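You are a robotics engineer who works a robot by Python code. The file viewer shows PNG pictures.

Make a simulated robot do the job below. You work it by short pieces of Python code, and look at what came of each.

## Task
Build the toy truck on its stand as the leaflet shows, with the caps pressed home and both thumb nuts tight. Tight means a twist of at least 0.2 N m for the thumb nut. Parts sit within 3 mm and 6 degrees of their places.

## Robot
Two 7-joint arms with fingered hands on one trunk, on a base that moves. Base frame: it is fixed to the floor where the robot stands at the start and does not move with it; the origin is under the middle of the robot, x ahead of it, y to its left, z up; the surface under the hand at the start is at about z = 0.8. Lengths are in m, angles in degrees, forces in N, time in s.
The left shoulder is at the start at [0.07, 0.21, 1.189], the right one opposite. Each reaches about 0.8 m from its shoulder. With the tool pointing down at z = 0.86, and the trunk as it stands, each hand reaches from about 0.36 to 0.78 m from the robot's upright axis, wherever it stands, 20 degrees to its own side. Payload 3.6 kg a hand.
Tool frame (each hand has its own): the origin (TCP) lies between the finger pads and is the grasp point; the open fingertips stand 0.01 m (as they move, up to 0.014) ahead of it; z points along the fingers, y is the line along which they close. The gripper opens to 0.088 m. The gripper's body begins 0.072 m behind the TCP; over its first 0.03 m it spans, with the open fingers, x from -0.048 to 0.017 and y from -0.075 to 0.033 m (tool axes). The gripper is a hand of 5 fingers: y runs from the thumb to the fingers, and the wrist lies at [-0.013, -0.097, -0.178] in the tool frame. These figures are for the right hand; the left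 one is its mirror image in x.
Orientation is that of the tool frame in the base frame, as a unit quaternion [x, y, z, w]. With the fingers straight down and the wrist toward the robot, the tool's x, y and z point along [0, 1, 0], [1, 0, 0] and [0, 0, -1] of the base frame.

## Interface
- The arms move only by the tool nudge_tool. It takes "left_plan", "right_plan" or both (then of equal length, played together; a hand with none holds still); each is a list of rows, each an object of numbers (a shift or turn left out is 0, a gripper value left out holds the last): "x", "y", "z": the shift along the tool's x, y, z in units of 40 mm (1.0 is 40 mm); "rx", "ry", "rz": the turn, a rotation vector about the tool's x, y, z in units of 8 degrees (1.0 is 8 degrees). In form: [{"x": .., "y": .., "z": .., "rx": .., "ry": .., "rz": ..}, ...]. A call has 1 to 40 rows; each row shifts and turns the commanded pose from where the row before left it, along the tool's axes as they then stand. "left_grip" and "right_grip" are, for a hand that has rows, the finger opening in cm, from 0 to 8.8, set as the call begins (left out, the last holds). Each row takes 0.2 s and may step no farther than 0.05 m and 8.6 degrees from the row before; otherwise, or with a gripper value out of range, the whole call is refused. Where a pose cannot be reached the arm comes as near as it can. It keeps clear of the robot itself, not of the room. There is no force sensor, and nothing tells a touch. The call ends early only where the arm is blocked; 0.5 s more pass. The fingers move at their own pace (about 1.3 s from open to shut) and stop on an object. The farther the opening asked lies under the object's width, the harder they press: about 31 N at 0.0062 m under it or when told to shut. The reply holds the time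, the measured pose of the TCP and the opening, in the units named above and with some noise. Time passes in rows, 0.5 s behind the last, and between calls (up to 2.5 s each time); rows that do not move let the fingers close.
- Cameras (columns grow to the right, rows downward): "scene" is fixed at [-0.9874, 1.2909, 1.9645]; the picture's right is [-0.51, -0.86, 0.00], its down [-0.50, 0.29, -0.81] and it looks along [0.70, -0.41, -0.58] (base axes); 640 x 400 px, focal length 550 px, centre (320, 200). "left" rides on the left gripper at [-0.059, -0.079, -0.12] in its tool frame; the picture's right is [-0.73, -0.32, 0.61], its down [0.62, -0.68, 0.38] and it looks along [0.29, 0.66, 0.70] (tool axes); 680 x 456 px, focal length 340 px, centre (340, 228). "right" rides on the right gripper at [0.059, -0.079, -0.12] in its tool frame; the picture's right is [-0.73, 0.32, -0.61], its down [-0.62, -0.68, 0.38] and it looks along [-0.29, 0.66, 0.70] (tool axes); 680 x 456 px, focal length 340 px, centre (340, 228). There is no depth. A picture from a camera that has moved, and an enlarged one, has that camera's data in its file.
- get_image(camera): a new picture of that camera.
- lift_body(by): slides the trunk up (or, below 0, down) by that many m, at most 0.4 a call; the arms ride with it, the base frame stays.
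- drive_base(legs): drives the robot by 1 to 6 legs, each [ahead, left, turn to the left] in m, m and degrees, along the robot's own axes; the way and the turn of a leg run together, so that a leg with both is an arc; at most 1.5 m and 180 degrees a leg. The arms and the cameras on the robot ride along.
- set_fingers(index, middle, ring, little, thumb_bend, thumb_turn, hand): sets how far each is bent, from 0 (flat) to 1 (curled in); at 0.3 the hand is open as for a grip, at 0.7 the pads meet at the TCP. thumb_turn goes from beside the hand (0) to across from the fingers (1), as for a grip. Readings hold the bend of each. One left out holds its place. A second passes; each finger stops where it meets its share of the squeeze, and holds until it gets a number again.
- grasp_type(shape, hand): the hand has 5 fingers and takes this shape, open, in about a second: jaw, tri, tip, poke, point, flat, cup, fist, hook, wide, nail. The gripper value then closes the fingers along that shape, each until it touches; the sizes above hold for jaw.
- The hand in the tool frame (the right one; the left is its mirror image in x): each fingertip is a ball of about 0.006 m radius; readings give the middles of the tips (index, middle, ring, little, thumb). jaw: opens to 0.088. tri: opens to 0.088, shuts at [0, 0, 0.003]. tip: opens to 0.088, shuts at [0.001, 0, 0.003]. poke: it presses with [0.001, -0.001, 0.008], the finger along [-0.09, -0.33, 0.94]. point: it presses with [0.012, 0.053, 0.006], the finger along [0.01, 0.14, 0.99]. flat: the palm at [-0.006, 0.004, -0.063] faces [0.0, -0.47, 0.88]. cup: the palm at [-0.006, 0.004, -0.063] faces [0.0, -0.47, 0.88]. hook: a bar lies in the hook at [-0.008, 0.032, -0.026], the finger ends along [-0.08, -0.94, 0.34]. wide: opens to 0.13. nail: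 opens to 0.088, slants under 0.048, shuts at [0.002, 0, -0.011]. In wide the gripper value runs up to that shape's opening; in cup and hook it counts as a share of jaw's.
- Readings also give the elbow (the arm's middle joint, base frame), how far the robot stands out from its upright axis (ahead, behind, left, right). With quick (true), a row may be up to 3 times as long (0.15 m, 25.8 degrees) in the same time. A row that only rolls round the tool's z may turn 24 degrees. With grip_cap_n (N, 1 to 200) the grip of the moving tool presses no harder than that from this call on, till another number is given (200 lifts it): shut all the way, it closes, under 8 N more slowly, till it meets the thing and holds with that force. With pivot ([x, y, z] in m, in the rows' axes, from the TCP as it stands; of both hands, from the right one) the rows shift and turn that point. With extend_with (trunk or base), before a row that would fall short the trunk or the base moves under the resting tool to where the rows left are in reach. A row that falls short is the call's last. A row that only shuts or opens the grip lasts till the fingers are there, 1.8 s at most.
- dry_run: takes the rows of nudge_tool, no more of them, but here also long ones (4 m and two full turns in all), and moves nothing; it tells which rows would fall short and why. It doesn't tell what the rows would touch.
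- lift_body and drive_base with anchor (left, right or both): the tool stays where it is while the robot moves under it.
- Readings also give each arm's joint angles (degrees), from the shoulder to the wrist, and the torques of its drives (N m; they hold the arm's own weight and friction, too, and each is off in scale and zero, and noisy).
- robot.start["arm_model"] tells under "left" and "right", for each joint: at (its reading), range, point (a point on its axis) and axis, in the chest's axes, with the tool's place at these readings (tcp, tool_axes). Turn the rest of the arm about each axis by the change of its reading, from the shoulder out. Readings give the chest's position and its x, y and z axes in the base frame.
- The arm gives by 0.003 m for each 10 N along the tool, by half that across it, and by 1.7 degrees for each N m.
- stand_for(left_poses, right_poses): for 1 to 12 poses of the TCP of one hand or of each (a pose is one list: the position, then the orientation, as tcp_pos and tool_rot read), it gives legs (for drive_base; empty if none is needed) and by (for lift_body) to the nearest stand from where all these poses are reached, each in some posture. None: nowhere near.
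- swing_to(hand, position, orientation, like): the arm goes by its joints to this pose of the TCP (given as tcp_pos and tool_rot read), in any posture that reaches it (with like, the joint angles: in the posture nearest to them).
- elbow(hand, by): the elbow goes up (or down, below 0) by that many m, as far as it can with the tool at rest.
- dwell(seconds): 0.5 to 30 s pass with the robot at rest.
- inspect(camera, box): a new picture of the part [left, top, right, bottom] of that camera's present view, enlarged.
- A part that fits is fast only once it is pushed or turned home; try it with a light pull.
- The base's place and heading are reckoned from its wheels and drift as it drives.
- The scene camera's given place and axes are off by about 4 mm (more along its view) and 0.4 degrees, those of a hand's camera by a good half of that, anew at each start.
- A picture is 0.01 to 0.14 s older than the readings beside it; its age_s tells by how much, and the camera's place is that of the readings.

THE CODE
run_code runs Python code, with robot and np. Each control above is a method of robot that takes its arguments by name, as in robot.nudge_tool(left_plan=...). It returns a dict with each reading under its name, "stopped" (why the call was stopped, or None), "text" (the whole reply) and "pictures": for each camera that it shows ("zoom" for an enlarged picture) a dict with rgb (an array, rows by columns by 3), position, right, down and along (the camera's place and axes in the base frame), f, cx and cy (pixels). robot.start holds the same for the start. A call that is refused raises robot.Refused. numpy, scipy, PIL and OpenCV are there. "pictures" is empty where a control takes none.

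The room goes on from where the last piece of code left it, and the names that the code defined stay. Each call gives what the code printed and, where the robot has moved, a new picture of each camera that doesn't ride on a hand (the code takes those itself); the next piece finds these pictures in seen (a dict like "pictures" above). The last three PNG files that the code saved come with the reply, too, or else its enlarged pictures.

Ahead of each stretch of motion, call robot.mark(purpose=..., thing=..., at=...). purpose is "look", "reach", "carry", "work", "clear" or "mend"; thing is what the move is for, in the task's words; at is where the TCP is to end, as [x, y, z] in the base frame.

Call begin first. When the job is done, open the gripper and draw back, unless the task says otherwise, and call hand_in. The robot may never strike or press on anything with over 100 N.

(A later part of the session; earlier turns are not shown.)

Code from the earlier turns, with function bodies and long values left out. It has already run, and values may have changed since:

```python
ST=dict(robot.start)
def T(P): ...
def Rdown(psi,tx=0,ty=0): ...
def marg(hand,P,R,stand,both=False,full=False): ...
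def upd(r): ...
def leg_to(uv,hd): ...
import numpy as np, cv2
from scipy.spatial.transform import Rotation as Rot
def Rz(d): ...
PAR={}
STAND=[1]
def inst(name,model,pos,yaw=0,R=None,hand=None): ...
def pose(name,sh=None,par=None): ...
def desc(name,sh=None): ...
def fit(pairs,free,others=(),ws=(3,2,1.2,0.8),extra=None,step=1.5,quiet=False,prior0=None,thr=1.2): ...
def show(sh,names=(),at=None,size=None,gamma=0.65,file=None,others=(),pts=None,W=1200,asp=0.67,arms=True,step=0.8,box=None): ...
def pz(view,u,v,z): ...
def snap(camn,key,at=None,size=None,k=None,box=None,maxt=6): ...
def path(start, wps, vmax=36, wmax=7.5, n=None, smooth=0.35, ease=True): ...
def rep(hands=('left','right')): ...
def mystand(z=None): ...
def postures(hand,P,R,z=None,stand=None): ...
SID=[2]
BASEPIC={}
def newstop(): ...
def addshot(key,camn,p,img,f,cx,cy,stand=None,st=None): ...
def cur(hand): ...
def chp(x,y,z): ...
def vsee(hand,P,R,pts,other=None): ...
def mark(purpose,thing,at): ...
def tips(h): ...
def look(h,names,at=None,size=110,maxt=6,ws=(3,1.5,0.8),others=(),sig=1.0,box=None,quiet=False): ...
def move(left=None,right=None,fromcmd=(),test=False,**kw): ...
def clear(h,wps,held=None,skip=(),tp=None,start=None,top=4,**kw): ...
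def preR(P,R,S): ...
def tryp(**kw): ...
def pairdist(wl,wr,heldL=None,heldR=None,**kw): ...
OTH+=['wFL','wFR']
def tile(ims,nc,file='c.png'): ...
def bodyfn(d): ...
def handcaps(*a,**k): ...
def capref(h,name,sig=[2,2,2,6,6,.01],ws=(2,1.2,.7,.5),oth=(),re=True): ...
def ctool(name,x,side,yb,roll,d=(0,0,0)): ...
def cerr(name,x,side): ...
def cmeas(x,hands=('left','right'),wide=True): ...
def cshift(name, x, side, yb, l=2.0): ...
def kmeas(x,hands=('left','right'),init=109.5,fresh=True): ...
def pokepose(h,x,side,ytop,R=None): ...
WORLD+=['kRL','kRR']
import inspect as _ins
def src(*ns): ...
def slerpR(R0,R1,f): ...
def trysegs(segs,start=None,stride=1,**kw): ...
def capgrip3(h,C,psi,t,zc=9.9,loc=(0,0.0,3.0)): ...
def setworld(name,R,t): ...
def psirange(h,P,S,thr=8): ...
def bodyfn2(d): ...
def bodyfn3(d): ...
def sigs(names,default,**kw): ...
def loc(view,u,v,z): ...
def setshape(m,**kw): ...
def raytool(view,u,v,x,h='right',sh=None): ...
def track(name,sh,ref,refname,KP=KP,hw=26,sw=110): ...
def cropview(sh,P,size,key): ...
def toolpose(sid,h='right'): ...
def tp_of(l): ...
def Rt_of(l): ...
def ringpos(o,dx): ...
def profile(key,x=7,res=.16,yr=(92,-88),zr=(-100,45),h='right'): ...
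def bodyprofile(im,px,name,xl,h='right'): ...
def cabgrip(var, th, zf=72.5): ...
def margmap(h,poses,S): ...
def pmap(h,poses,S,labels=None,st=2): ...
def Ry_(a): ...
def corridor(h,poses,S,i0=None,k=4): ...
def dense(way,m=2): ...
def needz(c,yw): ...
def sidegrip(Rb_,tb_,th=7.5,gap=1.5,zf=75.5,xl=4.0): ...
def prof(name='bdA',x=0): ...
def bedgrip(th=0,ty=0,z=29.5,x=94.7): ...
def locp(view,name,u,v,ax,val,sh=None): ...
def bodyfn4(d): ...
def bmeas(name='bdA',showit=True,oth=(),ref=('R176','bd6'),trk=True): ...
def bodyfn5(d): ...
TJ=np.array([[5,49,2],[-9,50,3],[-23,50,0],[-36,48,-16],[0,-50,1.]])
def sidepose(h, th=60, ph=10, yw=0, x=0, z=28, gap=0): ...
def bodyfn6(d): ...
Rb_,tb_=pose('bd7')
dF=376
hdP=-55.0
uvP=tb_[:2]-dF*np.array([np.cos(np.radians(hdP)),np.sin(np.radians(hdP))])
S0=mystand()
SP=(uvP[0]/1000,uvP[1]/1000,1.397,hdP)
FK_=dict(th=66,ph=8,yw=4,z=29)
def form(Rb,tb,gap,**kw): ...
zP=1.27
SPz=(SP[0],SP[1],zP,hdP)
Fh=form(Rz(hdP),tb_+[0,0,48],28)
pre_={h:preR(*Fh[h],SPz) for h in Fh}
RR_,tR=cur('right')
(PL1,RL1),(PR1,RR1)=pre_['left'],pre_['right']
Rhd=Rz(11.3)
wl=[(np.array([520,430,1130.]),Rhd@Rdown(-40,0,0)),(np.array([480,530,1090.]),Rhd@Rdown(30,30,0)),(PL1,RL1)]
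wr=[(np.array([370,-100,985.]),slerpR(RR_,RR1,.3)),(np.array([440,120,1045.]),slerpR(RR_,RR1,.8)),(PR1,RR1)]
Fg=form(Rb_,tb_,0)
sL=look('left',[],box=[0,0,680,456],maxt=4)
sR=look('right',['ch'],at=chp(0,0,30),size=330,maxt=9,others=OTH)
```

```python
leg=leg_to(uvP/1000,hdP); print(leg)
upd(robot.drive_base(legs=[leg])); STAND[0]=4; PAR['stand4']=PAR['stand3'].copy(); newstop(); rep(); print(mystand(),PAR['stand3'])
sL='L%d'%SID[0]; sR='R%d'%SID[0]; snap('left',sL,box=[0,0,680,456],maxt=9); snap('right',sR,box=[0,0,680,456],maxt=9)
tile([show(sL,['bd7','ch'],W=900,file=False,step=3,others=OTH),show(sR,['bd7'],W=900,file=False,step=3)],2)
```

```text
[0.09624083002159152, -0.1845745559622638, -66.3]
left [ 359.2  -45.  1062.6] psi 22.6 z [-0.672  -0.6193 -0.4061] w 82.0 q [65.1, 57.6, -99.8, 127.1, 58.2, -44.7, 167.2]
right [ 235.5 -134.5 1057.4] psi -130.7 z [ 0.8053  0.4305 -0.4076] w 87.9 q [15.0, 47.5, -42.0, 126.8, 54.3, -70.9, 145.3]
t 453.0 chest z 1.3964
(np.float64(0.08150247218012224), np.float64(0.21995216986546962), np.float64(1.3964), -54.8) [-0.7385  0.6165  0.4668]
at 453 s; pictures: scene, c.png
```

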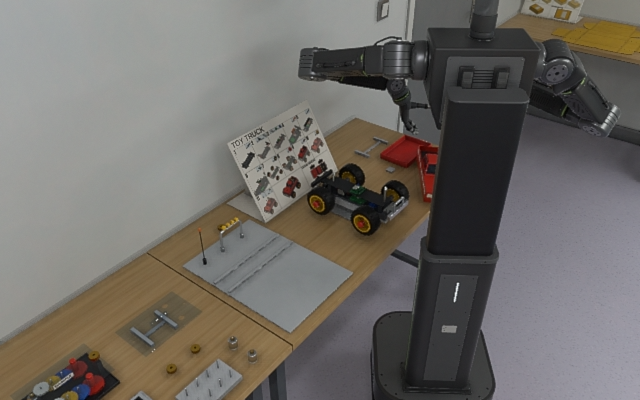

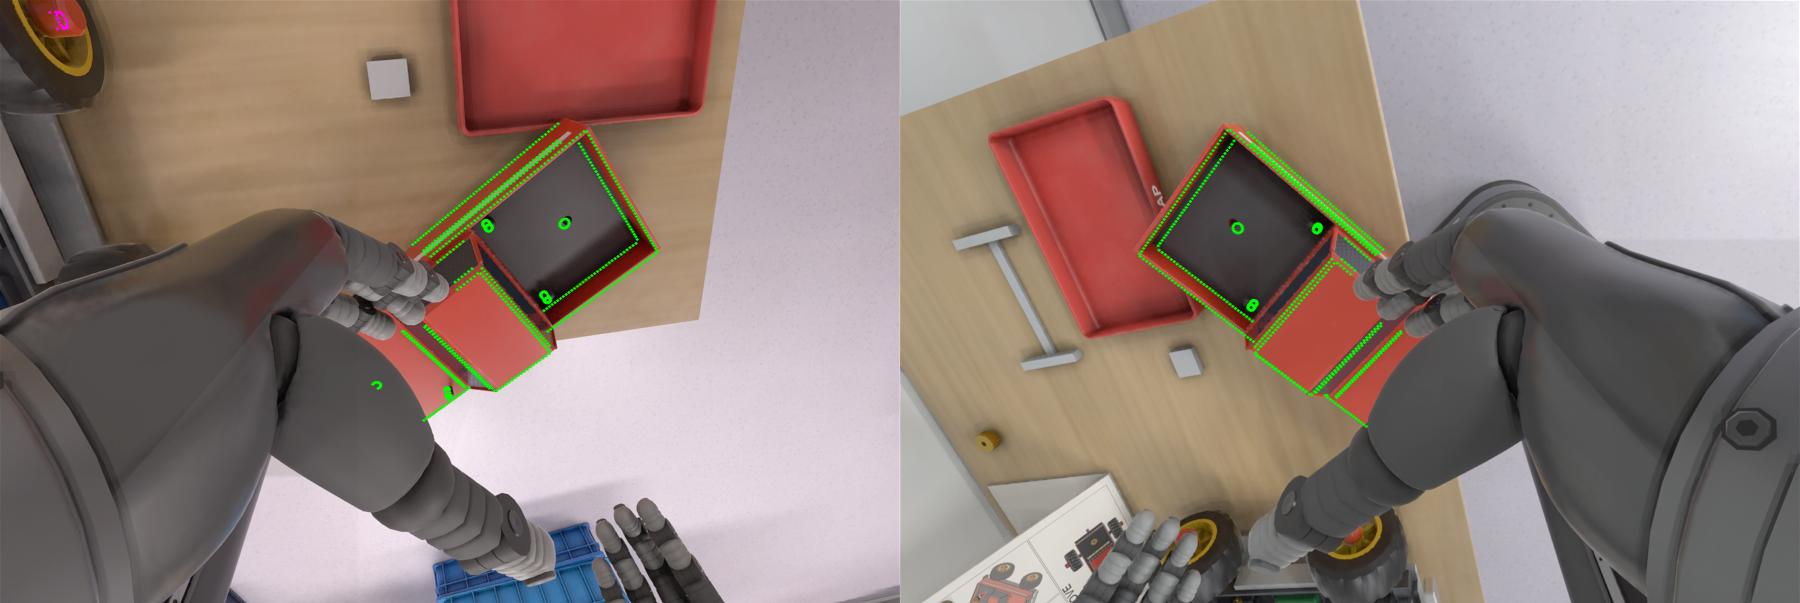

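```python
fit([('bd7',sL),('bd7',sR)],{'stand4':[10,10,2]},ws=(5,3,2,1.2,.7),others=['bd7']); print(PAR['stand4'].round(2))
kL,kR='err_%d_left'%SID[0],'err_%d_right'%SID[0]
fit([('bd7',sL),('bd7',sR)],{'stand4':[10,10,2],'pose_bd7':[.3,.3,1,.5,.5,.1],kL:[.1,.1,.1,.7,.7,.7],kR:[.1,.1,.1,.7,.7,.7]},ws=(1.5,1,.7),others=['bd7']); print(PAR['stand4'].round(2),desc('bd7'),PAR[kL].round(2),PAR[kR].round(2))
Rb_,tb_=pose('bd7'); inst('bo','bobs',tb_,R=Rb_); WORLD.append('bo')
dz=zP*1000-ST['chest position'][2]*1000; print(dz)
Fg=form(Rb_,tb_,9); 
for h in('left','right'):
    R,t=cur(h); clear(h,[(t+[0,0,dz],R)]); clear(h,[Fg[h]],start=(R,t+[0,0,dz])); print(h,vsee(h,*form(Rb_,tb_,0)[h],[Rb_@[-105,0,45]+tb_,Rb_@[105,0,21]+tb_,Rb_@[-150,62,45]+tb_,Rb_@[-150,-62,45]+tb_,Rb_@[-64,-48,55]+tb_],other=form(Rb_,tb_,0)['right' if h=='left' else 'left']))
WORLD.remove('bo'); print(pz(sL,388,78,812),pz(sL,388,78,800))
```

```text
bd7/L186 n=1231/1296 med=0.32 in0.3=48%
  bd7/R186 n=1002/1264 med=0.41 in0.3=35%
[-1.04  2.44  0.32]
  bd7/L186 n=1172/1297 med=0.21 in0.3=60%
  bd7/R186 n=994/1264 med=0.27 in0.3=51%
[-1.52  2.79  0.39] bd7: [296.07 -82.43 809.62]  rx 5.48 ry -4.51 yaw -55.00 [-0.03  0.11 -0.15  0.23  0.17 -0.41] [ 0.06 -0.12  0.15 -0.23 -0.17  0.17]
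-126.40000000000009
clear: hand-bo 37.6 @18/18 [9.0, 49.0, 3.0]; hand-tray 80.2 @18/18 [-6.0, 49.0, 2.0]; hand-table 80.4 @18/18 [23.0, 50.0, 0.0]
clear: hand-bo 8.7 @6/6 [9.0, 49.0, 3.0]; hand-table 36.9 @6/6 [23.0, 50.0, 0.0]; hand-tray 64.1 @6/6 [-6.0, 49.0, -13.0]
left [(260, 416, 252, 'X'), (510, 190, 234, 'ok'), (127, 411, 257, 'X'), (277, 491, 314, 'X'), (359, 429, 255, 'ok')]
clear: hand-bo 35.4 @18/18 [-9.0, 51.0, 2.0]; hand-table 74.7 @18/18 [-23.0, 52.0, 0.0]
clear: hand-bo 10.4 @6/6 [-9.0, 51.0, 2.0]; hand-table 21.0 @6/6 [-23.0, 52.0, 0.0]
right [(419, 416, 252, 'X'), (169, 190, 234, 'ok'), (402, 491, 314, 'X'), (552, 411, 257, 'X'), (430, 349, 200, 'X')]
[470.7425 -36.9253 812.    ] [471.5544 -37.2222 800.    ]
at 453 s; pictures: none, as the robot has not moved
```

```python
upd(robot.lift_body(by=dz/1000)); newstop()
print(tryp(left=[(*Fg['left'],14)],right=[(*Fg['right'],14)],wmax=3))
move(left=[(*Fg['left'],14)],right=[(*Fg['right'],14)],wmax=3)
def bothfit(name,oth=(),free_err=.5,ws=(3,2,1.2,.7,.5),mt=12,sig=[3,3,3,2,2,2],showit=True):
    sL='L%d'%SID[0]; sR='R%d'%SID[0]; snap('left',sL,box=[130,30,680,456],maxt=mt); snap('right',sR,box=[0,30,550,456],maxt=mt); kL,kR='err_%d_left'%SID[0],'err_%d_right'%SID[0]
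    fit([(name,sL),(name,sR)],{'pose_'+name:sig,kL:[.15,.15,.15]+[free_err]*3,kR:[.15,.15,.15]+[free_err]*3},ws=ws,others=[name]+list(oth)); print(desc(name),PAR[kL].round(2),PAR[kR].round(2))
    R_,t_=pose(name)
    for h in('left','right'): Rt,tt=cur(h); print(h,((np.array(ST[h+'_fingertips'])*1000@Rt.T+tt-t_)@R_).round(1)[[0,1,2,4]].tolist())
    if showit: tile([show(sL,[name],W=850,file=False,step=3),show(sR,[name],W=850,file=False,step=3)],2)
    return sL,sR
bothfit('bd7')
```

```text
OK n=6 e
left rows 6 at [335.8 -51.3 890.8] off [-0.7 -0.7 -0.8] deg [ 0.21  0.12 -0.03] w 82.0 q [51.2, 50.4, -92.7, 124.3, 40.4, -53.1, 173.1]
right rows 6 at [ 238.7 -121.   878.6] off [-2.1 -2.3 -1.8] deg [-0.13  0.13 -0.26] w 87.9 q [6.4, 45.7, -43.4, 119.9, 48.7, -54.8, 138.2]
stop 188 t 456.9 chest z 1.2713
  bd7/L188 n=1036/1143 med=0.09 in0.3=84%
  bd7/R188 n=983/1170 med=0.07 in0.3=90%
bd7: [296.47 -83.07 809.8 ]  rx 5.70 ry -4.30 yaw -54.93 [-0.2   0.34 -0.24  0.97  0.14  0.35] [ 0.17 -0.3   0.32 -0.98 -0.12 -0.35]
left [[13.8, 77.2, 30.9], [-0.2, 75.6, 28.6], [-14.3, 77.7, 26.7], [-1.5, 38.1, 121.6]]
right [[13.1, -82.1, 29.4], [-1.0, -81.4, 27.1], [-14.7, -82.6, 25.0], [-2.1, -40.6, 120.5]]
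at 457 s; pictures: scene, c.png
```

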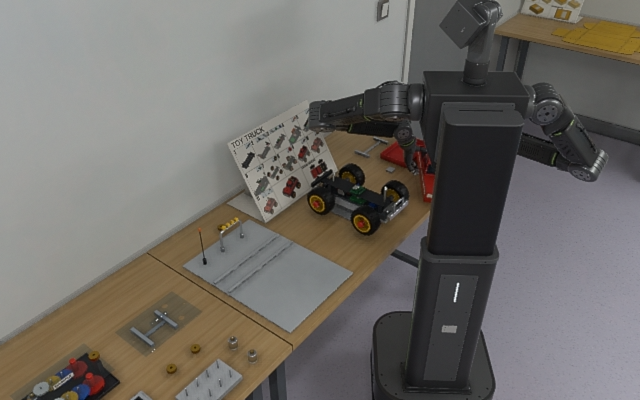

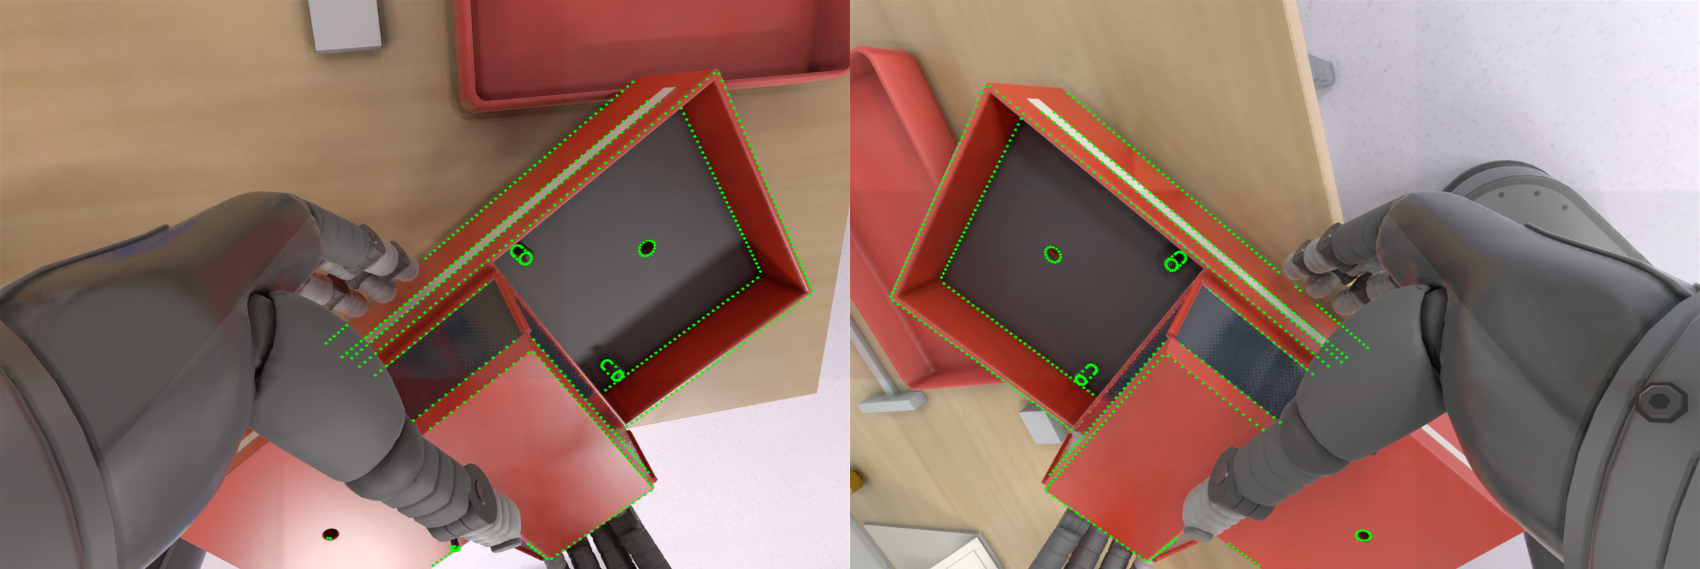

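```python
print(ST['left_elbow'],ST['right_elbow']); print(postures('left',cur('left')[1],cur('left')[0]))
upd(robot.elbow(hand='left',by=-0.07)); newstop(); rep(); print(ST['left_elbow'])
_hc0=globals().get('_hc'); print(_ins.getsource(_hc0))
```

```text
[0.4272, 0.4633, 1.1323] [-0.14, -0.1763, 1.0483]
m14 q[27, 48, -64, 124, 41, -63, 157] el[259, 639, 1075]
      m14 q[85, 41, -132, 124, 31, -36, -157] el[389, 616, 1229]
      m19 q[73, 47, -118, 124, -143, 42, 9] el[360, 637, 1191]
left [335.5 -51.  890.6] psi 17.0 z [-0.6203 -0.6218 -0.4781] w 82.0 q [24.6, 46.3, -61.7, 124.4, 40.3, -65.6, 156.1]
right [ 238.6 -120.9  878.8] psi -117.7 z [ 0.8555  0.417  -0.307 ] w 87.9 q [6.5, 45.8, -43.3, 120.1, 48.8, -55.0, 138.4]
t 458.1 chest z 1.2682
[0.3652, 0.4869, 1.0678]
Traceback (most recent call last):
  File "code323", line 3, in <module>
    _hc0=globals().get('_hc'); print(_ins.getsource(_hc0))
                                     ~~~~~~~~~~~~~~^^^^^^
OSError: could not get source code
at 458 s; pictures: scene
```

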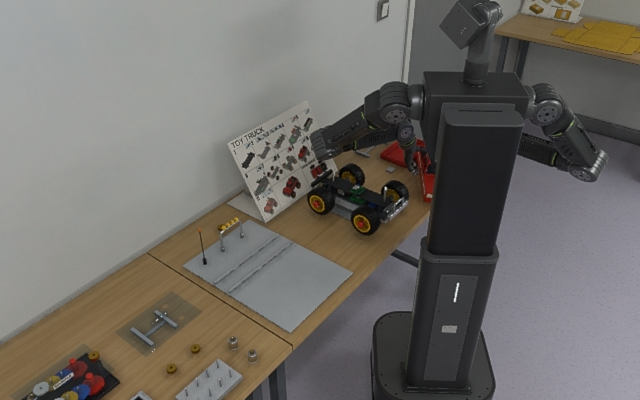

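```python
sL,sR=bothfit('bd7')
rep()
for h in ('left','right'): print(h,ST[h+'_joint torques'])
```

```text
bd7/L189 n=1043/1143 med=0.09 in0.3=84%
  bd7/R189 n=978/1170 med=0.07 in0.3=89%
bd7: [296.48 -83.09 809.88]  rx 5.70 ry -4.29 yaw -54.92 [-0.21  0.33 -0.23  0.95  0.12  0.3 ] [ 0.18 -0.3   0.31 -0.95 -0.11 -0.3 ]
left [[13.4, 77.1, 30.6], [-0.7, 75.4, 28.3], [-14.8, 77.6, 26.4], [-2.0, 37.9, 121.3]]
right [[12.8, -82.2, 29.7], [-1.3, -81.4, 27.3], [-14.9, -82.6, 25.2], [-2.3, -40.6, 120.7]]
left [336.4 -50.9 890.9] psi 16.6 z [-0.6255 -0.6211 -0.4722] w 82.0 q [24.6, 46.3, -61.7, 124.4, 40.3, -65.6, 156.1]
right [ 237.6 -121.   878.5] psi -116.9 z [ 0.8548  0.4226 -0.3012] w 87.9 q [6.5, 45.8, -43.3, 120.1, 48.8, -55.0, 138.4]
t 458.1 chest z 1.2682
left [6.44, 3.38, 4.73, 4.14, -0.24, 0.23, -0.09]
right [5.32, 5.3, 3.55, 2.97, 0.15, 0.48, -0.11]
at 458 s; pictures: c.png
```

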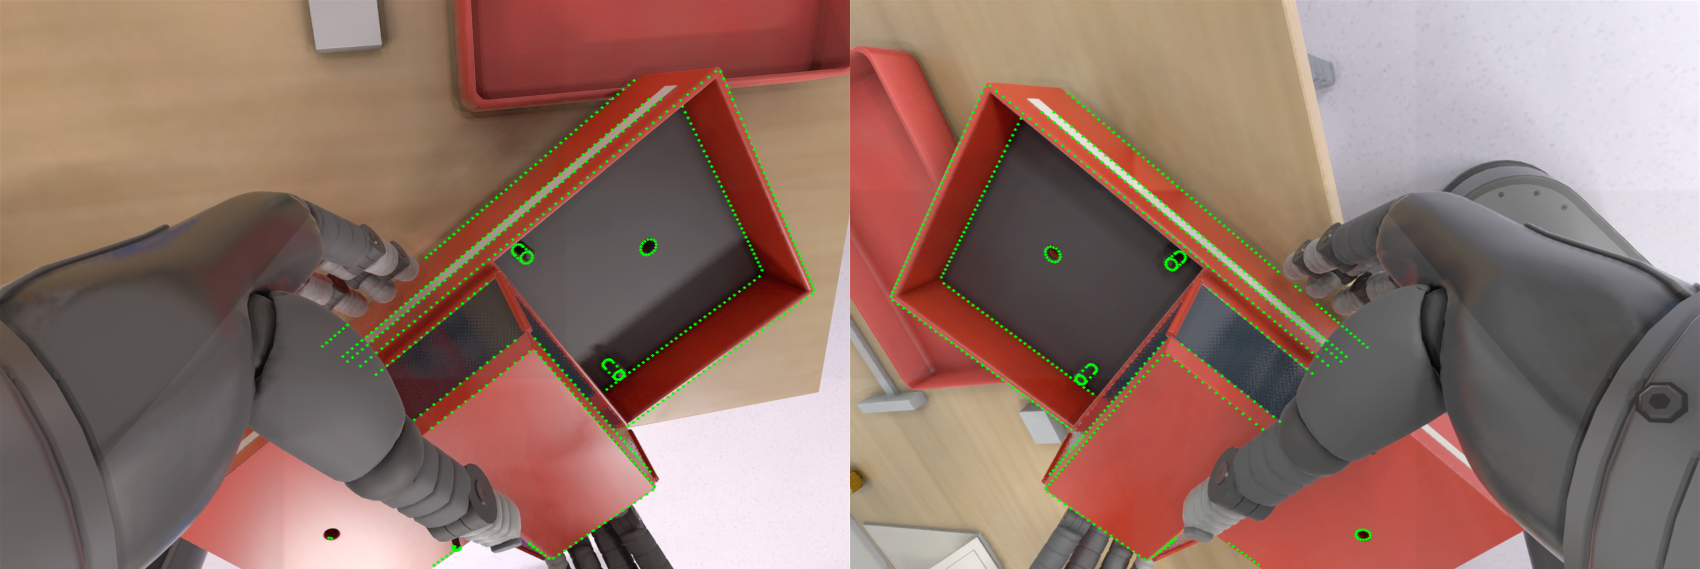

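```python
Rb_,tb_=pose('bd7')
F=form(Rb_,tb_,0.5)
for h in F: print(h,F[h][0].round(1),(F[h][0]-cur(h)[1]).round(1),np.degrees(Rot.from_matrix(F[h][1]@cur(h)[0].T).as_rotvec()).round(2))
mark('reach','red body',F['left'][0])
move(left=[F['left']],right=[F['right']],n=4)
TQ0={h:np.array(ST[h+'_joint torques']) for h in F}; print(TQ0)
sL,sR=bothfit('bd7')
```

```text
left [329.9 -56.5 891.3] [-6.5 -5.6  0.3] [ 0.25 -0.52  0.46]
right [ 248.1 -114.9  881.2] [10.5  6.1  2.7] [0.25 0.1  0.05]
left rows 4 at [329.6 -56.9 891. ] off [-0.3 -0.3 -0.3] deg [-0.07 -0.52  0.36] w 82.0 q [24.8, 44.4, -62.1, 124.3, 38.3, -67.4, 157.6]
right rows 4 at [ 250.1 -114.3  881.3] off [2.  0.6 0. ] deg [-0.52  0.19 -0.32] w 87.9 q [7.3, 43.5, -44.0, 120.3, 46.7, -56.9, 139.9]
stop 190 t 459.5 chest z 1.2683
{'left': array([ 6.42,  3.78,  4.26,  4.27, -0.22,  0.46, -0.05]), 'right': array([ 4.54,  4.47,  3.29,  3.54,  0.24,  0.57, -0.09])}
  bd7/L190 n=1000/1095 med=0.08 in0.3=85%
  bd7/R190 n=901/1085 med=0.08 in0.3=85%
bd7: [296.94 -83.31 809.97]  rx 5.80 ry -4.45 yaw -54.90 [-0.18  0.4  -0.27  1.24  0.28  0.16] [ 0.17 -0.39  0.35 -1.25 -0.27 -0.17]
left [[14.6, 69.6, 31.5], [0.1, 68.6, 29.0], [-13.6, 69.9, 27.2], [-0.7, 29.6, 121.8]]
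right [[13.9, -69.3, 30.9], [-0.2, -68.5, 28.6], [-13.8, -69.7, 26.5], [-1.2, -27.6, 122.0]]
at 460 s; pictures: scene, c.png
```

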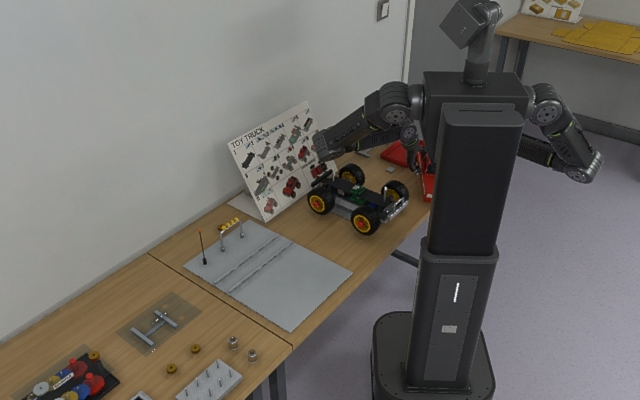

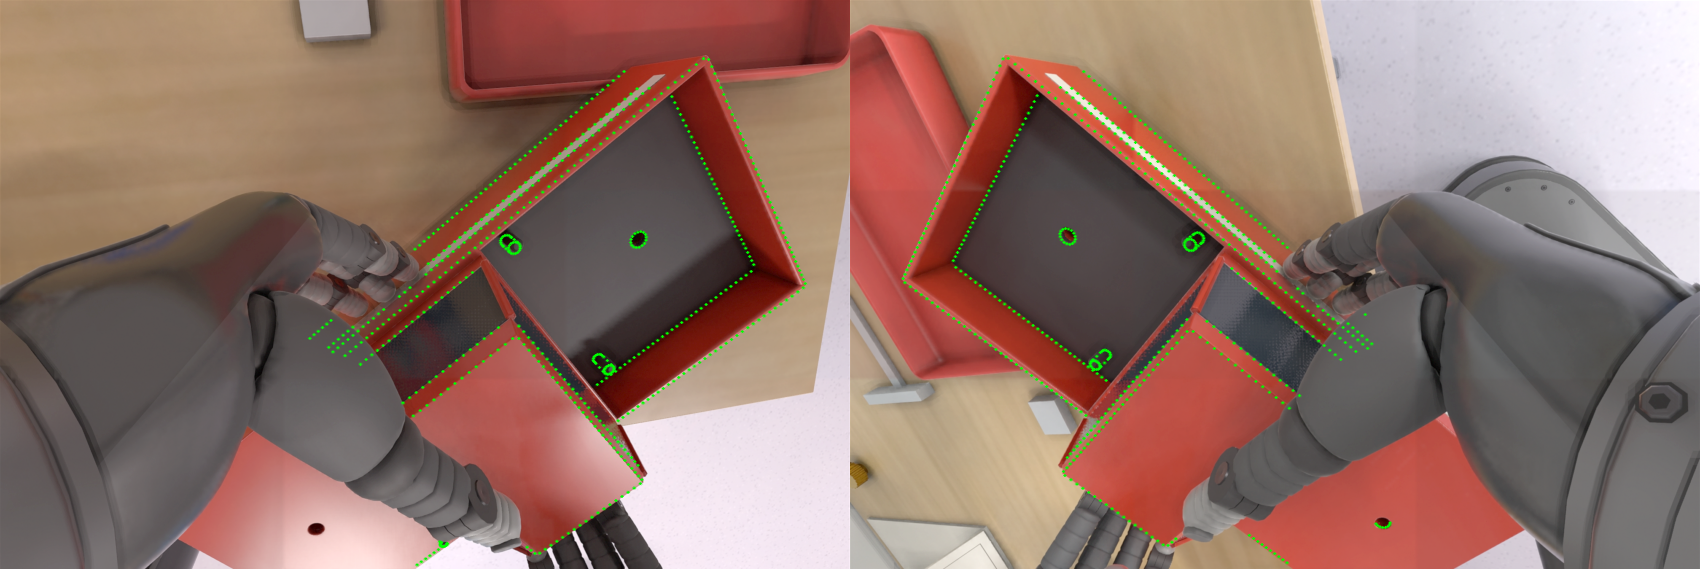

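```python
F=form(Rb_,tb_,-6.5)
move(left=[F['left']],right=[F['right']],n=3,fromcmd=['left','right'])
for h in F: print(h,(np.array(ST[h+'_joint torques'])-TQ0[h]).round(2),ST[h+'_bend'])
sL,sR=bothfit('bd7')
```

```text
left rows 3 at [326.3 -58.4 889.3] off [ 1.5  2.4 -1.3] deg [ 0.41 -1.28  0.44] w 80.3 q [25.1, 43.3, -62.5, 124.0, 37.3, -68.9, 158.1]
right rows 3 at [ 252.5 -113.   881.4] off [-1.7 -1.9 -0.6] deg [-0.63  1.25 -0.07] w 88.2 q [8.2, 42.6, -44.4, 120.2, 46.2, -58.7, 140.5]
stop 191 t 460.8 chest z 1.2705
left [ 0.02 -5.06 -1.35  0.93  0.78  1.21 -0.05] [0.3, 0.28, 0.3, 0.3, 0.35, 0.97]
right [ 0.64 -5.39 -2.17  1.57  0.96  1.1   0.01] [0.29, 0.28, 0.3, 0.33, 0.29, 0.97]
  bd7/L191 n=1030/1103 med=0.11 in0.3=83%
  bd7/R191 n=921/1085 med=0.09 in0.3=85%
bd7: [296.77 -83.56 809.66]  rx 5.55 ry -3.87 yaw -55.05 [-0.33  0.02 -0.09  1.33  0.74  0.17] [ 0.33 -0.02  0.12 -1.32 -0.73 -0.16]
left [[12.7, 68.2, 30.5], [-1.1, 68.4, 25.6], [-15.0, 67.5, 26.7], [-3.4, 25.0, 120.5]]
right [[13.8, -67.5, 31.2], [0.3, -67.4, 26.9], [-14.0, -68.2, 26.9], [-1.0, -24.5, 121.6]]
at 462 s; pictures: scene, c.png
```

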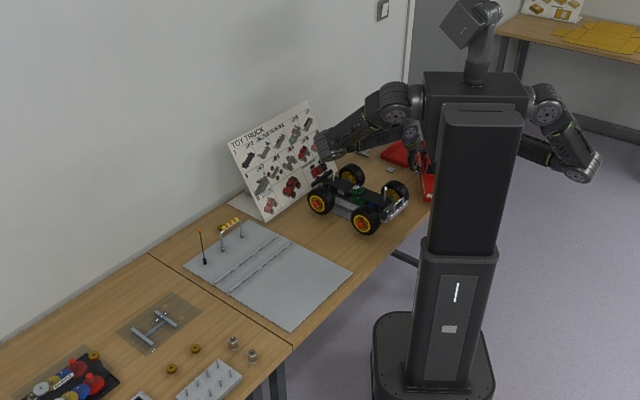

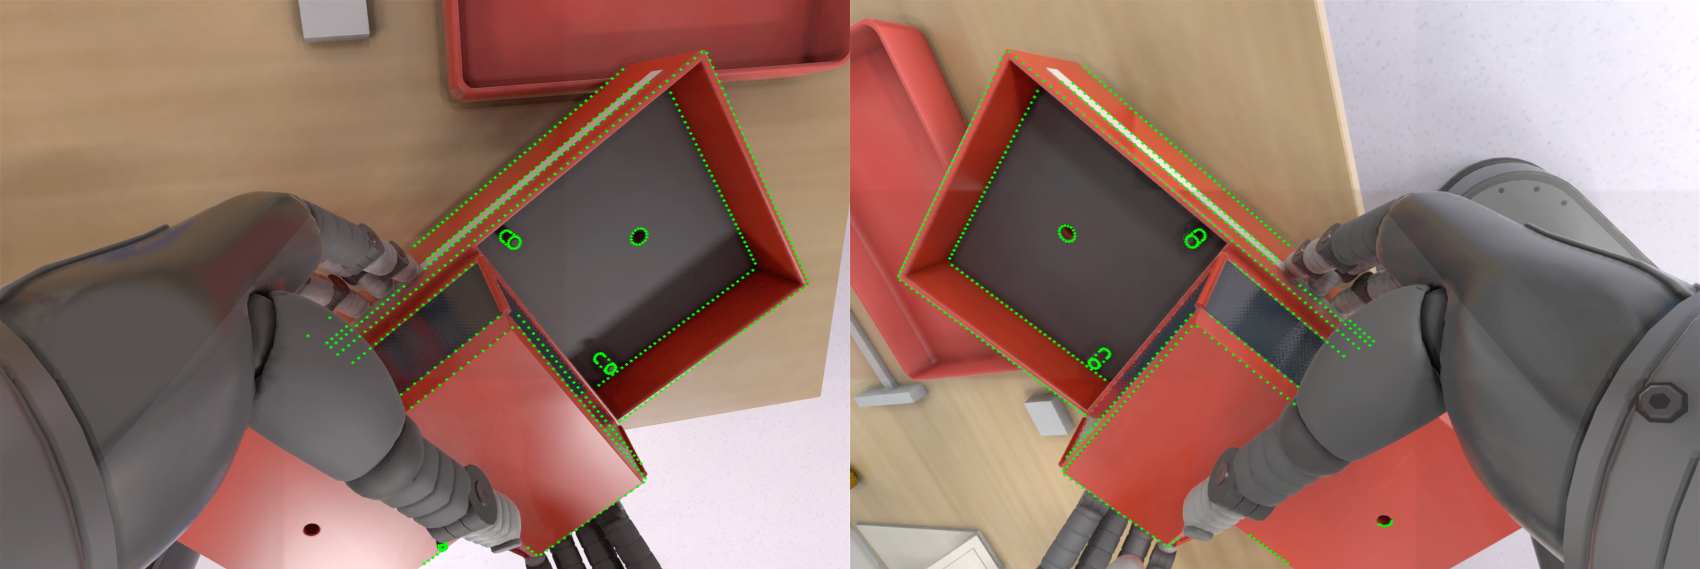

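```python
Rn=Rz(-54.9); tn=tb_+[0,0,32]
F=form(Rn,tn,-7.0)
mark('carry','red body',F['left'][0])
ok=move(left=[F['left']],right=[F['right']],n=5,fromcmd=['left','right'],test=True)
if ok:
    move(left=[F['left']],right=[F['right']],n=5,fromcmd=['left','right'])
    for h in F: print(h,(np.array(ST[h+'_joint torques'])-TQ0[h]).round(2),ST[h+'_bend'])
    inst('bd8','body',tn,R=Rn)
    sL,sR=bothfit('bd8',ws=(5,3,2,1.2,.7,.5))
```

```text
n=5 every row is in reach
left rows 5 at [339.4 -59.3 916.8] off [ 5.4  2.4 -1.6] deg [ 0.94 -1.85  0.64] w 79.3 q [26.9, 46.8, -58.3, 124.7, 49.9, -67.0, 155.1]
right rows 5 at [ 262.1 -112.6  919.1] off [-1.5 -1.4  0.7] deg [-1.17  1.38 -0.37] w 87.5 q [17.3, 40.9, -47.1, 125.0, 46.9, -73.9, 150.0]
stop 192 t 463.2 chest z 1.269
left [ 0.83 -6.23 -0.35  3.17  1.47  2.26 -0.1 ] [0.34, 0.3, 0.3, 0.3, 0.35, 0.97]
right [ 2.48 -6.74 -1.21  2.8   1.41  2.05 -0.05] [0.3, 0.29, 0.3, 0.32, 0.29, 0.97]
  bd8/L192 n=799/1098 med=0.12 in0.3=80%
  bd8/R192 n=547/1061 med=0.20 in0.3=67%
bd8: [298.88 -84.18 842.54]  rx 1.76 ry -1.69 yaw -55.76 [ 0.04 -0.35  0.28  0.28  0.03  0.22] [-0.05  0.4  -0.26 -0.34 -0.01 -0.24]
left [[13.3, 67.2, 32.0], [-0.8, 67.6, 25.8], [-15.1, 68.8, 24.5], [1.7, 27.8, 118.1]]
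right [[13.2, -66.6, 34.8], [0.8, -66.0, 29.2], [-14.2, -67.1, 32.2], [1.7, -19.2, 121.6]]
at 475 s; pictures: scene, c.png
```

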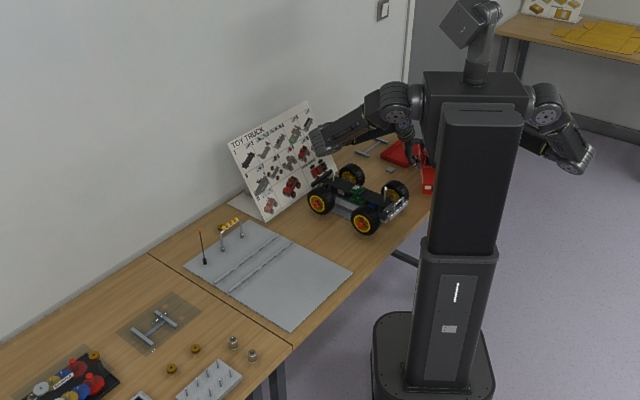

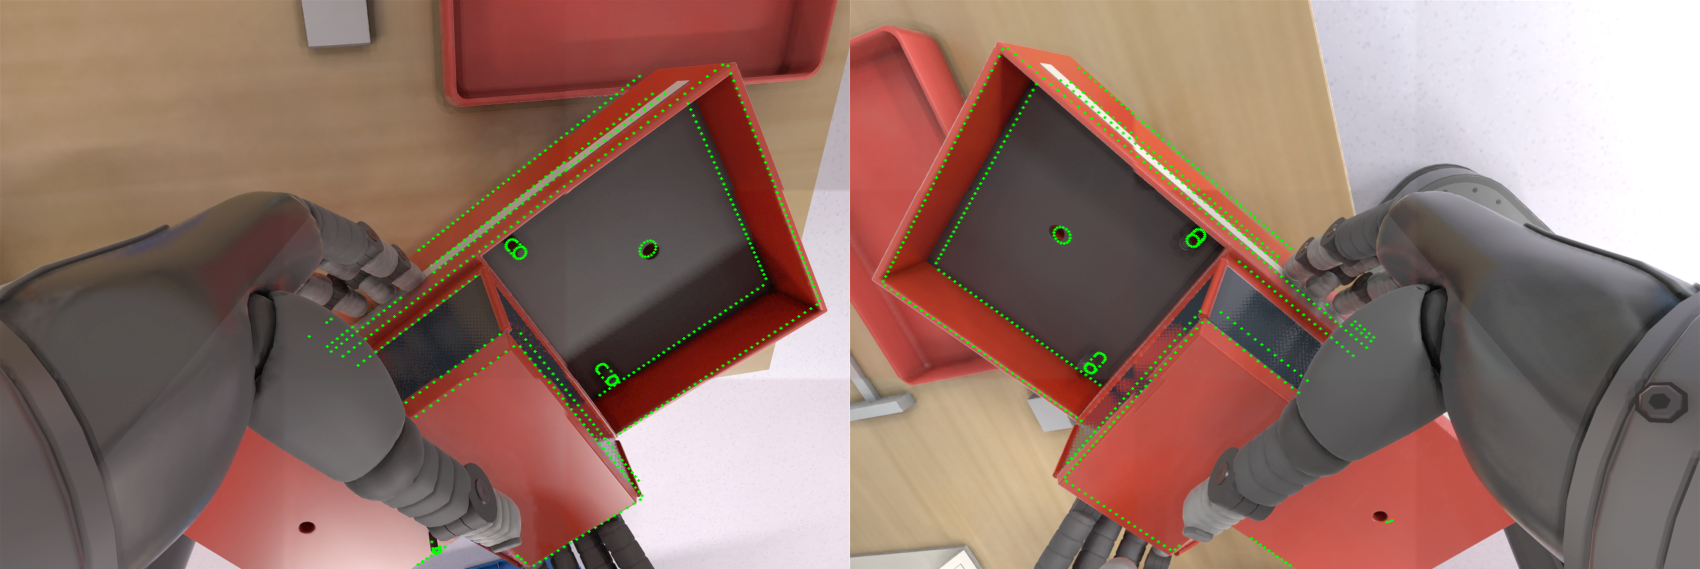

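```python
newstop0=SID[0]
pl=robot.get_image(camera='left'); pr=robot.get_image(camera='right')
print(pl['text'][:600])
print([k for k in pl.keys()])
a=np.asarray(pl['pictures']['left']['rgb']).astype(np.uint8); b=np.asarray(pr['pictures']['right']['rgb']).astype(np.uint8)
a0=np.asarray(BASEPIC['left']['rgb']).astype(np.uint8); b0=np.asarray(BASEPIC['right']['rgb']).astype(np.uint8)
tile([a0,b0,a,b],2)
```

```text
taken
['stopped', 'text', 'taken', 'pictures']
at 477 s; pictures: c.png
```

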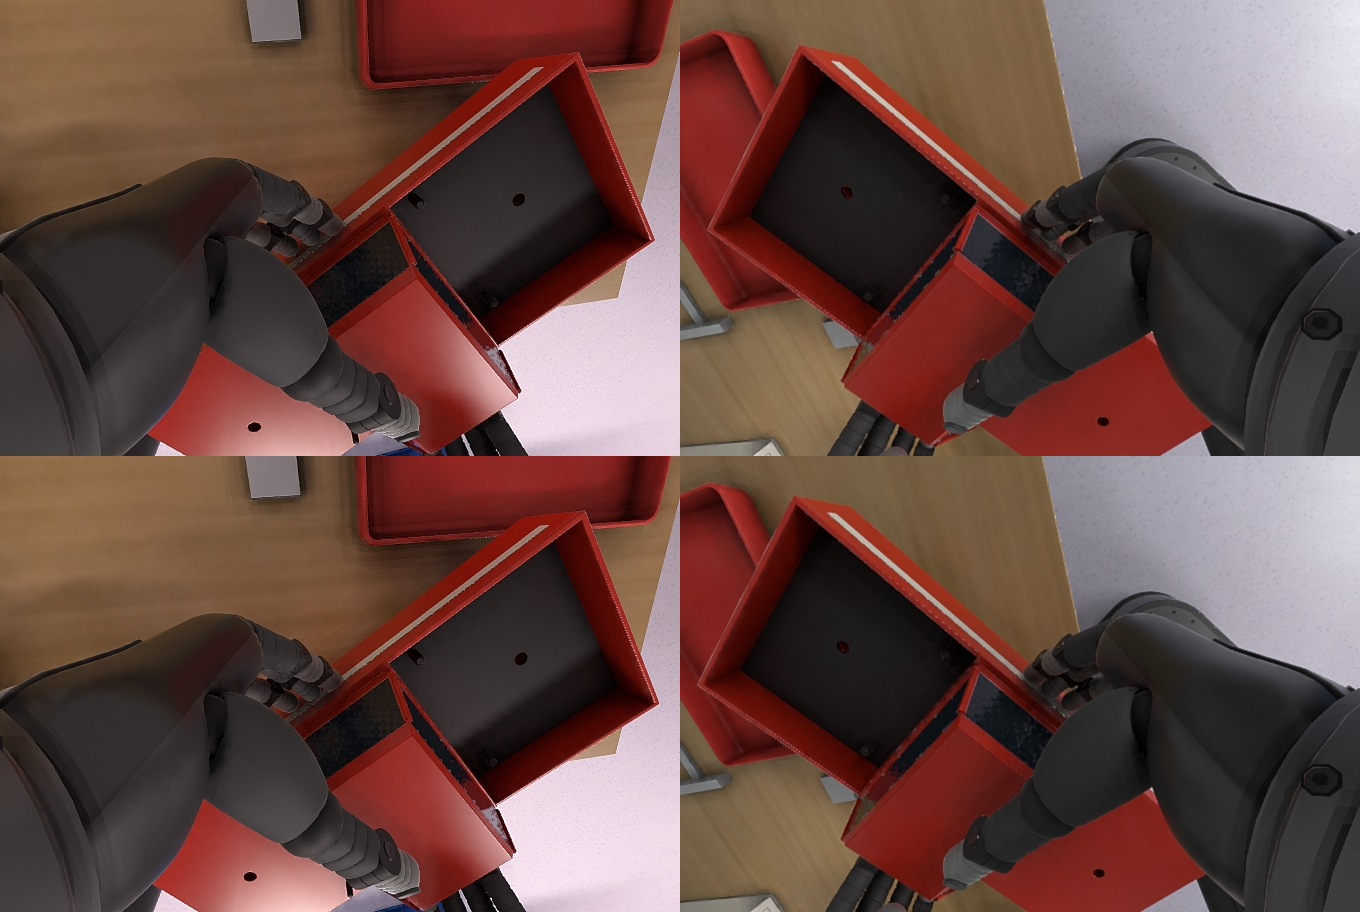

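```python
def qshot(camn,key,p=None):
    p=p or robot.get_image(camera=camn)['pictures'][camn]
    k=2; im=cv2.resize(np.asarray(p['rgb']).astype(np.uint8),None,fx=k,fy=k,interpolation=cv2.INTER_CUBIC)
    addshot(key,camn,p,im,p['f']*k,p['cx']*k,p['cy']*k); return key
def qfit(name,pics=None,tag='',ws=(6,4,2.5,1.5,1),sig=[4,4,4,4,4,4],oth=(),quiet=True):
    sL=qshot('left','qL%d%s'%(SID[0],tag),pics and pics[0]); sR=qshot('right','qR%d%s'%(SID[0],tag),pics and pics[1])
    kL,kR='err_%d_left'%SID[0],'err_%d_right'%SID[0]
    fit([(name,sL),(name,sR)],{'pose_'+name:sig,kL:[.2,.2,.2,.8,.8,.8],kR:[.2,.2,.2,.8,.8,.8]},ws=ws,others=[name]+list(oth),quiet=quiet); print(desc(name),PAR[kL].round(2))
    R_,t_=pose(name)
    for h in('left','right'): Rt,tt=cur(h); print(' ',h,((np.array(ST[h+'_fingertips'])*1000@Rt.T+tt-t_)@R_).round(1)[[0,1,2,4]].tolist())
    return sL,sR
p3=(robot.get_image(camera='left')['pictures']['left'],robot.get_image(camera='right')['pictures']['right'])
qfit('bd8',(BASEPIC['left'],BASEPIC['right']),'a')
qfit('bd8',(pl['pictures']['left'],pr['pictures']['right']),'b')
s=qfit('bd8',p3,'c')
tile([show(s[0],['bd8'],W=850,file=False,step=3),show(s[1],['bd8'],W=850,file=False,step=3)],2)
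```

```text
bd8: [298.37 -83.78 843.27]  rx 2.44 ry -1.16 yaw -55.17 [ 0.2  -0.24 -0.03 -0.14 -0.3   0.84]
  left [[14.3, 67.1, 31.2], [0.2, 67.5, 24.9], [-14.0, 69.0, 23.5], [1.5, 28.9, 117.7]]
  right [[13.0, -65.6, 34.3], [0.7, -65.1, 28.6], [-14.3, -66.1, 31.4], [0.6, -17.0, 120.4]]
bd8: [299.12 -85.23 843.27]  rx 1.50 ry -2.11 yaw -56.27 [ 0.13 -0.17  0.02  0.14 -0.73  1.68]
  left [[12.5, 66.9, 33.0], [-1.7, 67.2, 26.9], [-15.9, 68.4, 25.7], [1.9, 27.3, 119.0]]
  right [[12.6, -65.7, 32.2], [0.1, -65.3, 26.7], [-14.8, -66.7, 29.8], [0.8, -18.8, 119.3]]
bd8: [298.58 -83.56 843.73]  rx 2.09 ry -0.94 yaw -56.23 [ 0.46 -0.26  0.01  0.08 -1.76  1.84]
  left [[14.2, 66.3, 32.3], [0.1, 66.6, 26.0], [-14.1, 67.8, 24.5], [2.2, 27.2, 118.4]]
  right [[13.1, -65.5, 32.6], [0.7, -65.2, 26.8], [-14.2, -66.5, 29.5], [-0.9, -17.3, 118.7]]
at 479 s; pictures: c.png
```

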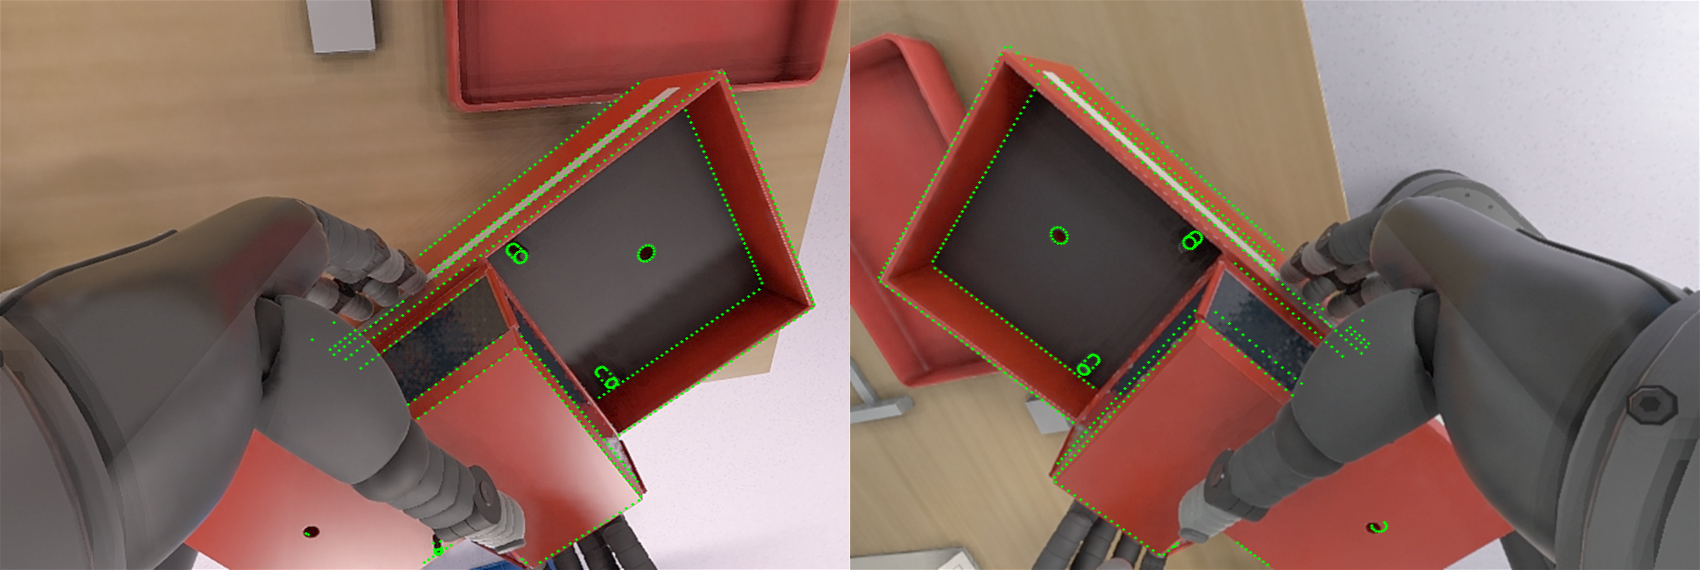

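```python
ser=[]
for i in range(8):
    p=robot.get_image(camera='left')['pictures']['left']; ser.append(p)
def sh_(a,b,bx):
    x0,y0,x1,y1=bx; A=cv2.cvtColor(np.asarray(a['rgb']).astype(np.uint8),cv2.COLOR_RGB2GRAY).astype(np.float32)[y0:y1,x0:x1]; B=cv2.cvtColor(np.asarray(b['rgb']).astype(np.uint8),cv2.COLOR_RGB2GRAY).astype(np.float32)[y0:y1,x0:x1]
    w=cv2.createHanningWindow(A.shape[::-1],cv2.CV_32F); return np.round(cv2.phaseCorrelate(A,B,w)[0],1)
ref=BASEPIC['left']
for p in [pl['pictures']['left'],p3[0]]+ser:
    print('hand',sh_(ref,p,(120,130,270,300)),'block',sh_(ref,p,(220,0,330,80)),'rear',sh_(ref,p,(590,190,680,290)),'fh',sh_(ref,p,(215,395,295,455)),(T(p['position'])*1000).round(1),np.round(p['along'],3),p['age_s'])
```

```text
hand [-0.1  0. ] block [-0.9  0.1] rear [4.5 7.1] fh [-4.1 -6.5] [ 422.2  -46.1 1049.4] [-0.3   -0.222 -0.928] 0.025
hand [-0.  0.] block [-0.8  0.3] rear [-2.7  4.1] fh [-5.2 -1.7] [ 422.1  -46.2 1049.4] [-0.3   -0.222 -0.928] 0.039
hand [0. 0.] block [-1.   0.1] rear [7.9 7.5] fh [-2.9 -8.4] [ 422.1  -46.1 1049.4] [-0.3   -0.222 -0.928] 0.044
hand [ 0. -0.] block [-1. -0.] rear [7.9 7.5] fh [-3.  -8.5] [ 422.1  -46.1 1049.4] [-0.3   -0.222 -0.928] 0.023
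hand [-0.  0.] block [-0.9  0. ] rear [7.8 7.4] fh [-3.4 -8. ] [ 422.1  -46.  1049.4] [-0.3   -0.222 -0.928] 0.036
hand [-0.  0.] block [-0.8  0.3] rear [7.8 9.8] fh [-5. -8.] [ 422.2  -46.1 1049.4] [-0.3   -0.222 -0.928] 0.025
hand [-0. -0.] block [-0.6  0.5] rear [ 7.3 11.8] fh [-6.2 -7.8] [ 422.2  -46.1 1049.4] [-0.3   -0.222 -0.928] 0.038
hand [-0.  0.] block [-5.9  7.6] rear [ 3.7 10.2] fh [-6.3 -5.9] [ 422.2  -46.1 1049.4] [-0.3   -0.221 -0.928] 0.027
hand [-0.  0.] block [-0.8  0.2] rear [3.8 9.5] fh [-5.3 -5.9] [ 422.1  -46.2 1049.4] [-0.3   -0.221 -0.928] 0.016
hand [0. 0.] block [-0.8  0.2] rear [3.8 9.2] fh [-4.9 -6.3] [ 422.1  -46.2 1049.4] [-0.3   -0.222 -0.928] 0.029
at 483 s; pictures: none, as the robot has not moved
```

```python
ims=[cv2.resize((255*(np.asarray(p['rgb'])[150:300,230:400]/255.)**.6).astype(np.uint8),None,fx=2.4,fy=2.4,interpolation=cv2.INTER_CUBIC) for p in [ref,pl['pictures']['left'],p3[0]]+ser[::2]+[ser[-1]]]
tile(ims,4)
```

```text
at 483 s; pictures: c.png
```

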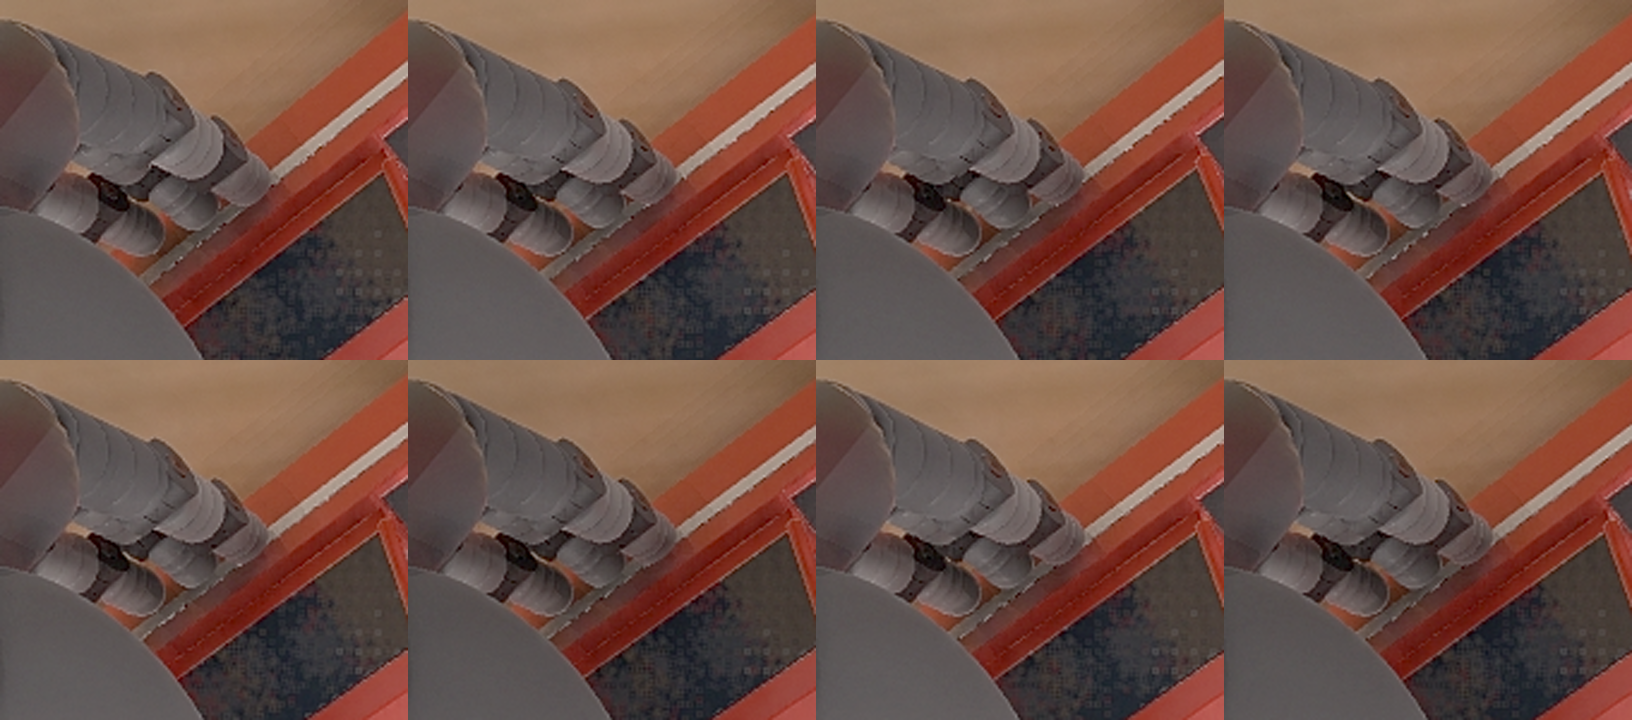

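```python
cz0=ST['chest position'][2]
upd(robot.lift_body(by=0.012)); newstop()
for h in F: print(h,(np.array(ST[h+'_joint torques'])-TQ0[h]).round(2),ST[h+'_bend'])
rep()
inst('bd8','body',pose('bd8')[1]+[0,0,12],R=pose('bd8')[0])
s=qfit('bd8')
tile([show(s[0],['bd8'],W=850,file=False,step=3),show(s[1],['bd8'],W=850,file=False,step=3)],2)
```

```text
left [ 0.56 -6.45 -0.93  3.41  1.81  1.95 -0.12] [0.34, 0.3, 0.3, 0.3, 0.35, 0.97]
right [ 3.1  -7.77 -0.1   2.88  1.24  2.24 -0.02] [0.32, 0.3, 0.3, 0.31, 0.29, 0.97]
left [339.2 -59.  930. ] psi 22.4 z [-0.6511 -0.6236 -0.4326] w 80.0 q [26.2, 46.6, -57.5, 124.9, 49.6, -67.3, 154.9]
right [ 260.4 -112.3  928.6] psi -133.2 z [ 0.8021  0.4136 -0.4308] w 85.4 q [17.4, 40.9, -47.0, 124.9, 47.5, -74.3, 150.0]
t 485.5 chest z 1.2817
bd8: [299.68 -84.61 854.22]  rx 1.35 ry -2.10 yaw -56.49 [ 0.18  0.1   0.1   1.01  0.33 -0.14]
  left [[11.6, 67.2, 33.6], [-2.4, 67.2, 27.8], [-17.2, 69.2, 26.1], [1.3, 27.6, 119.7]]
  right [[12.0, -68.7, 32.4], [-1.4, -67.1, 28.7], [-15.3, -69.7, 30.1], [0.5, -22.8, 120.1]]
at 486 s; pictures: scene, c.png
```

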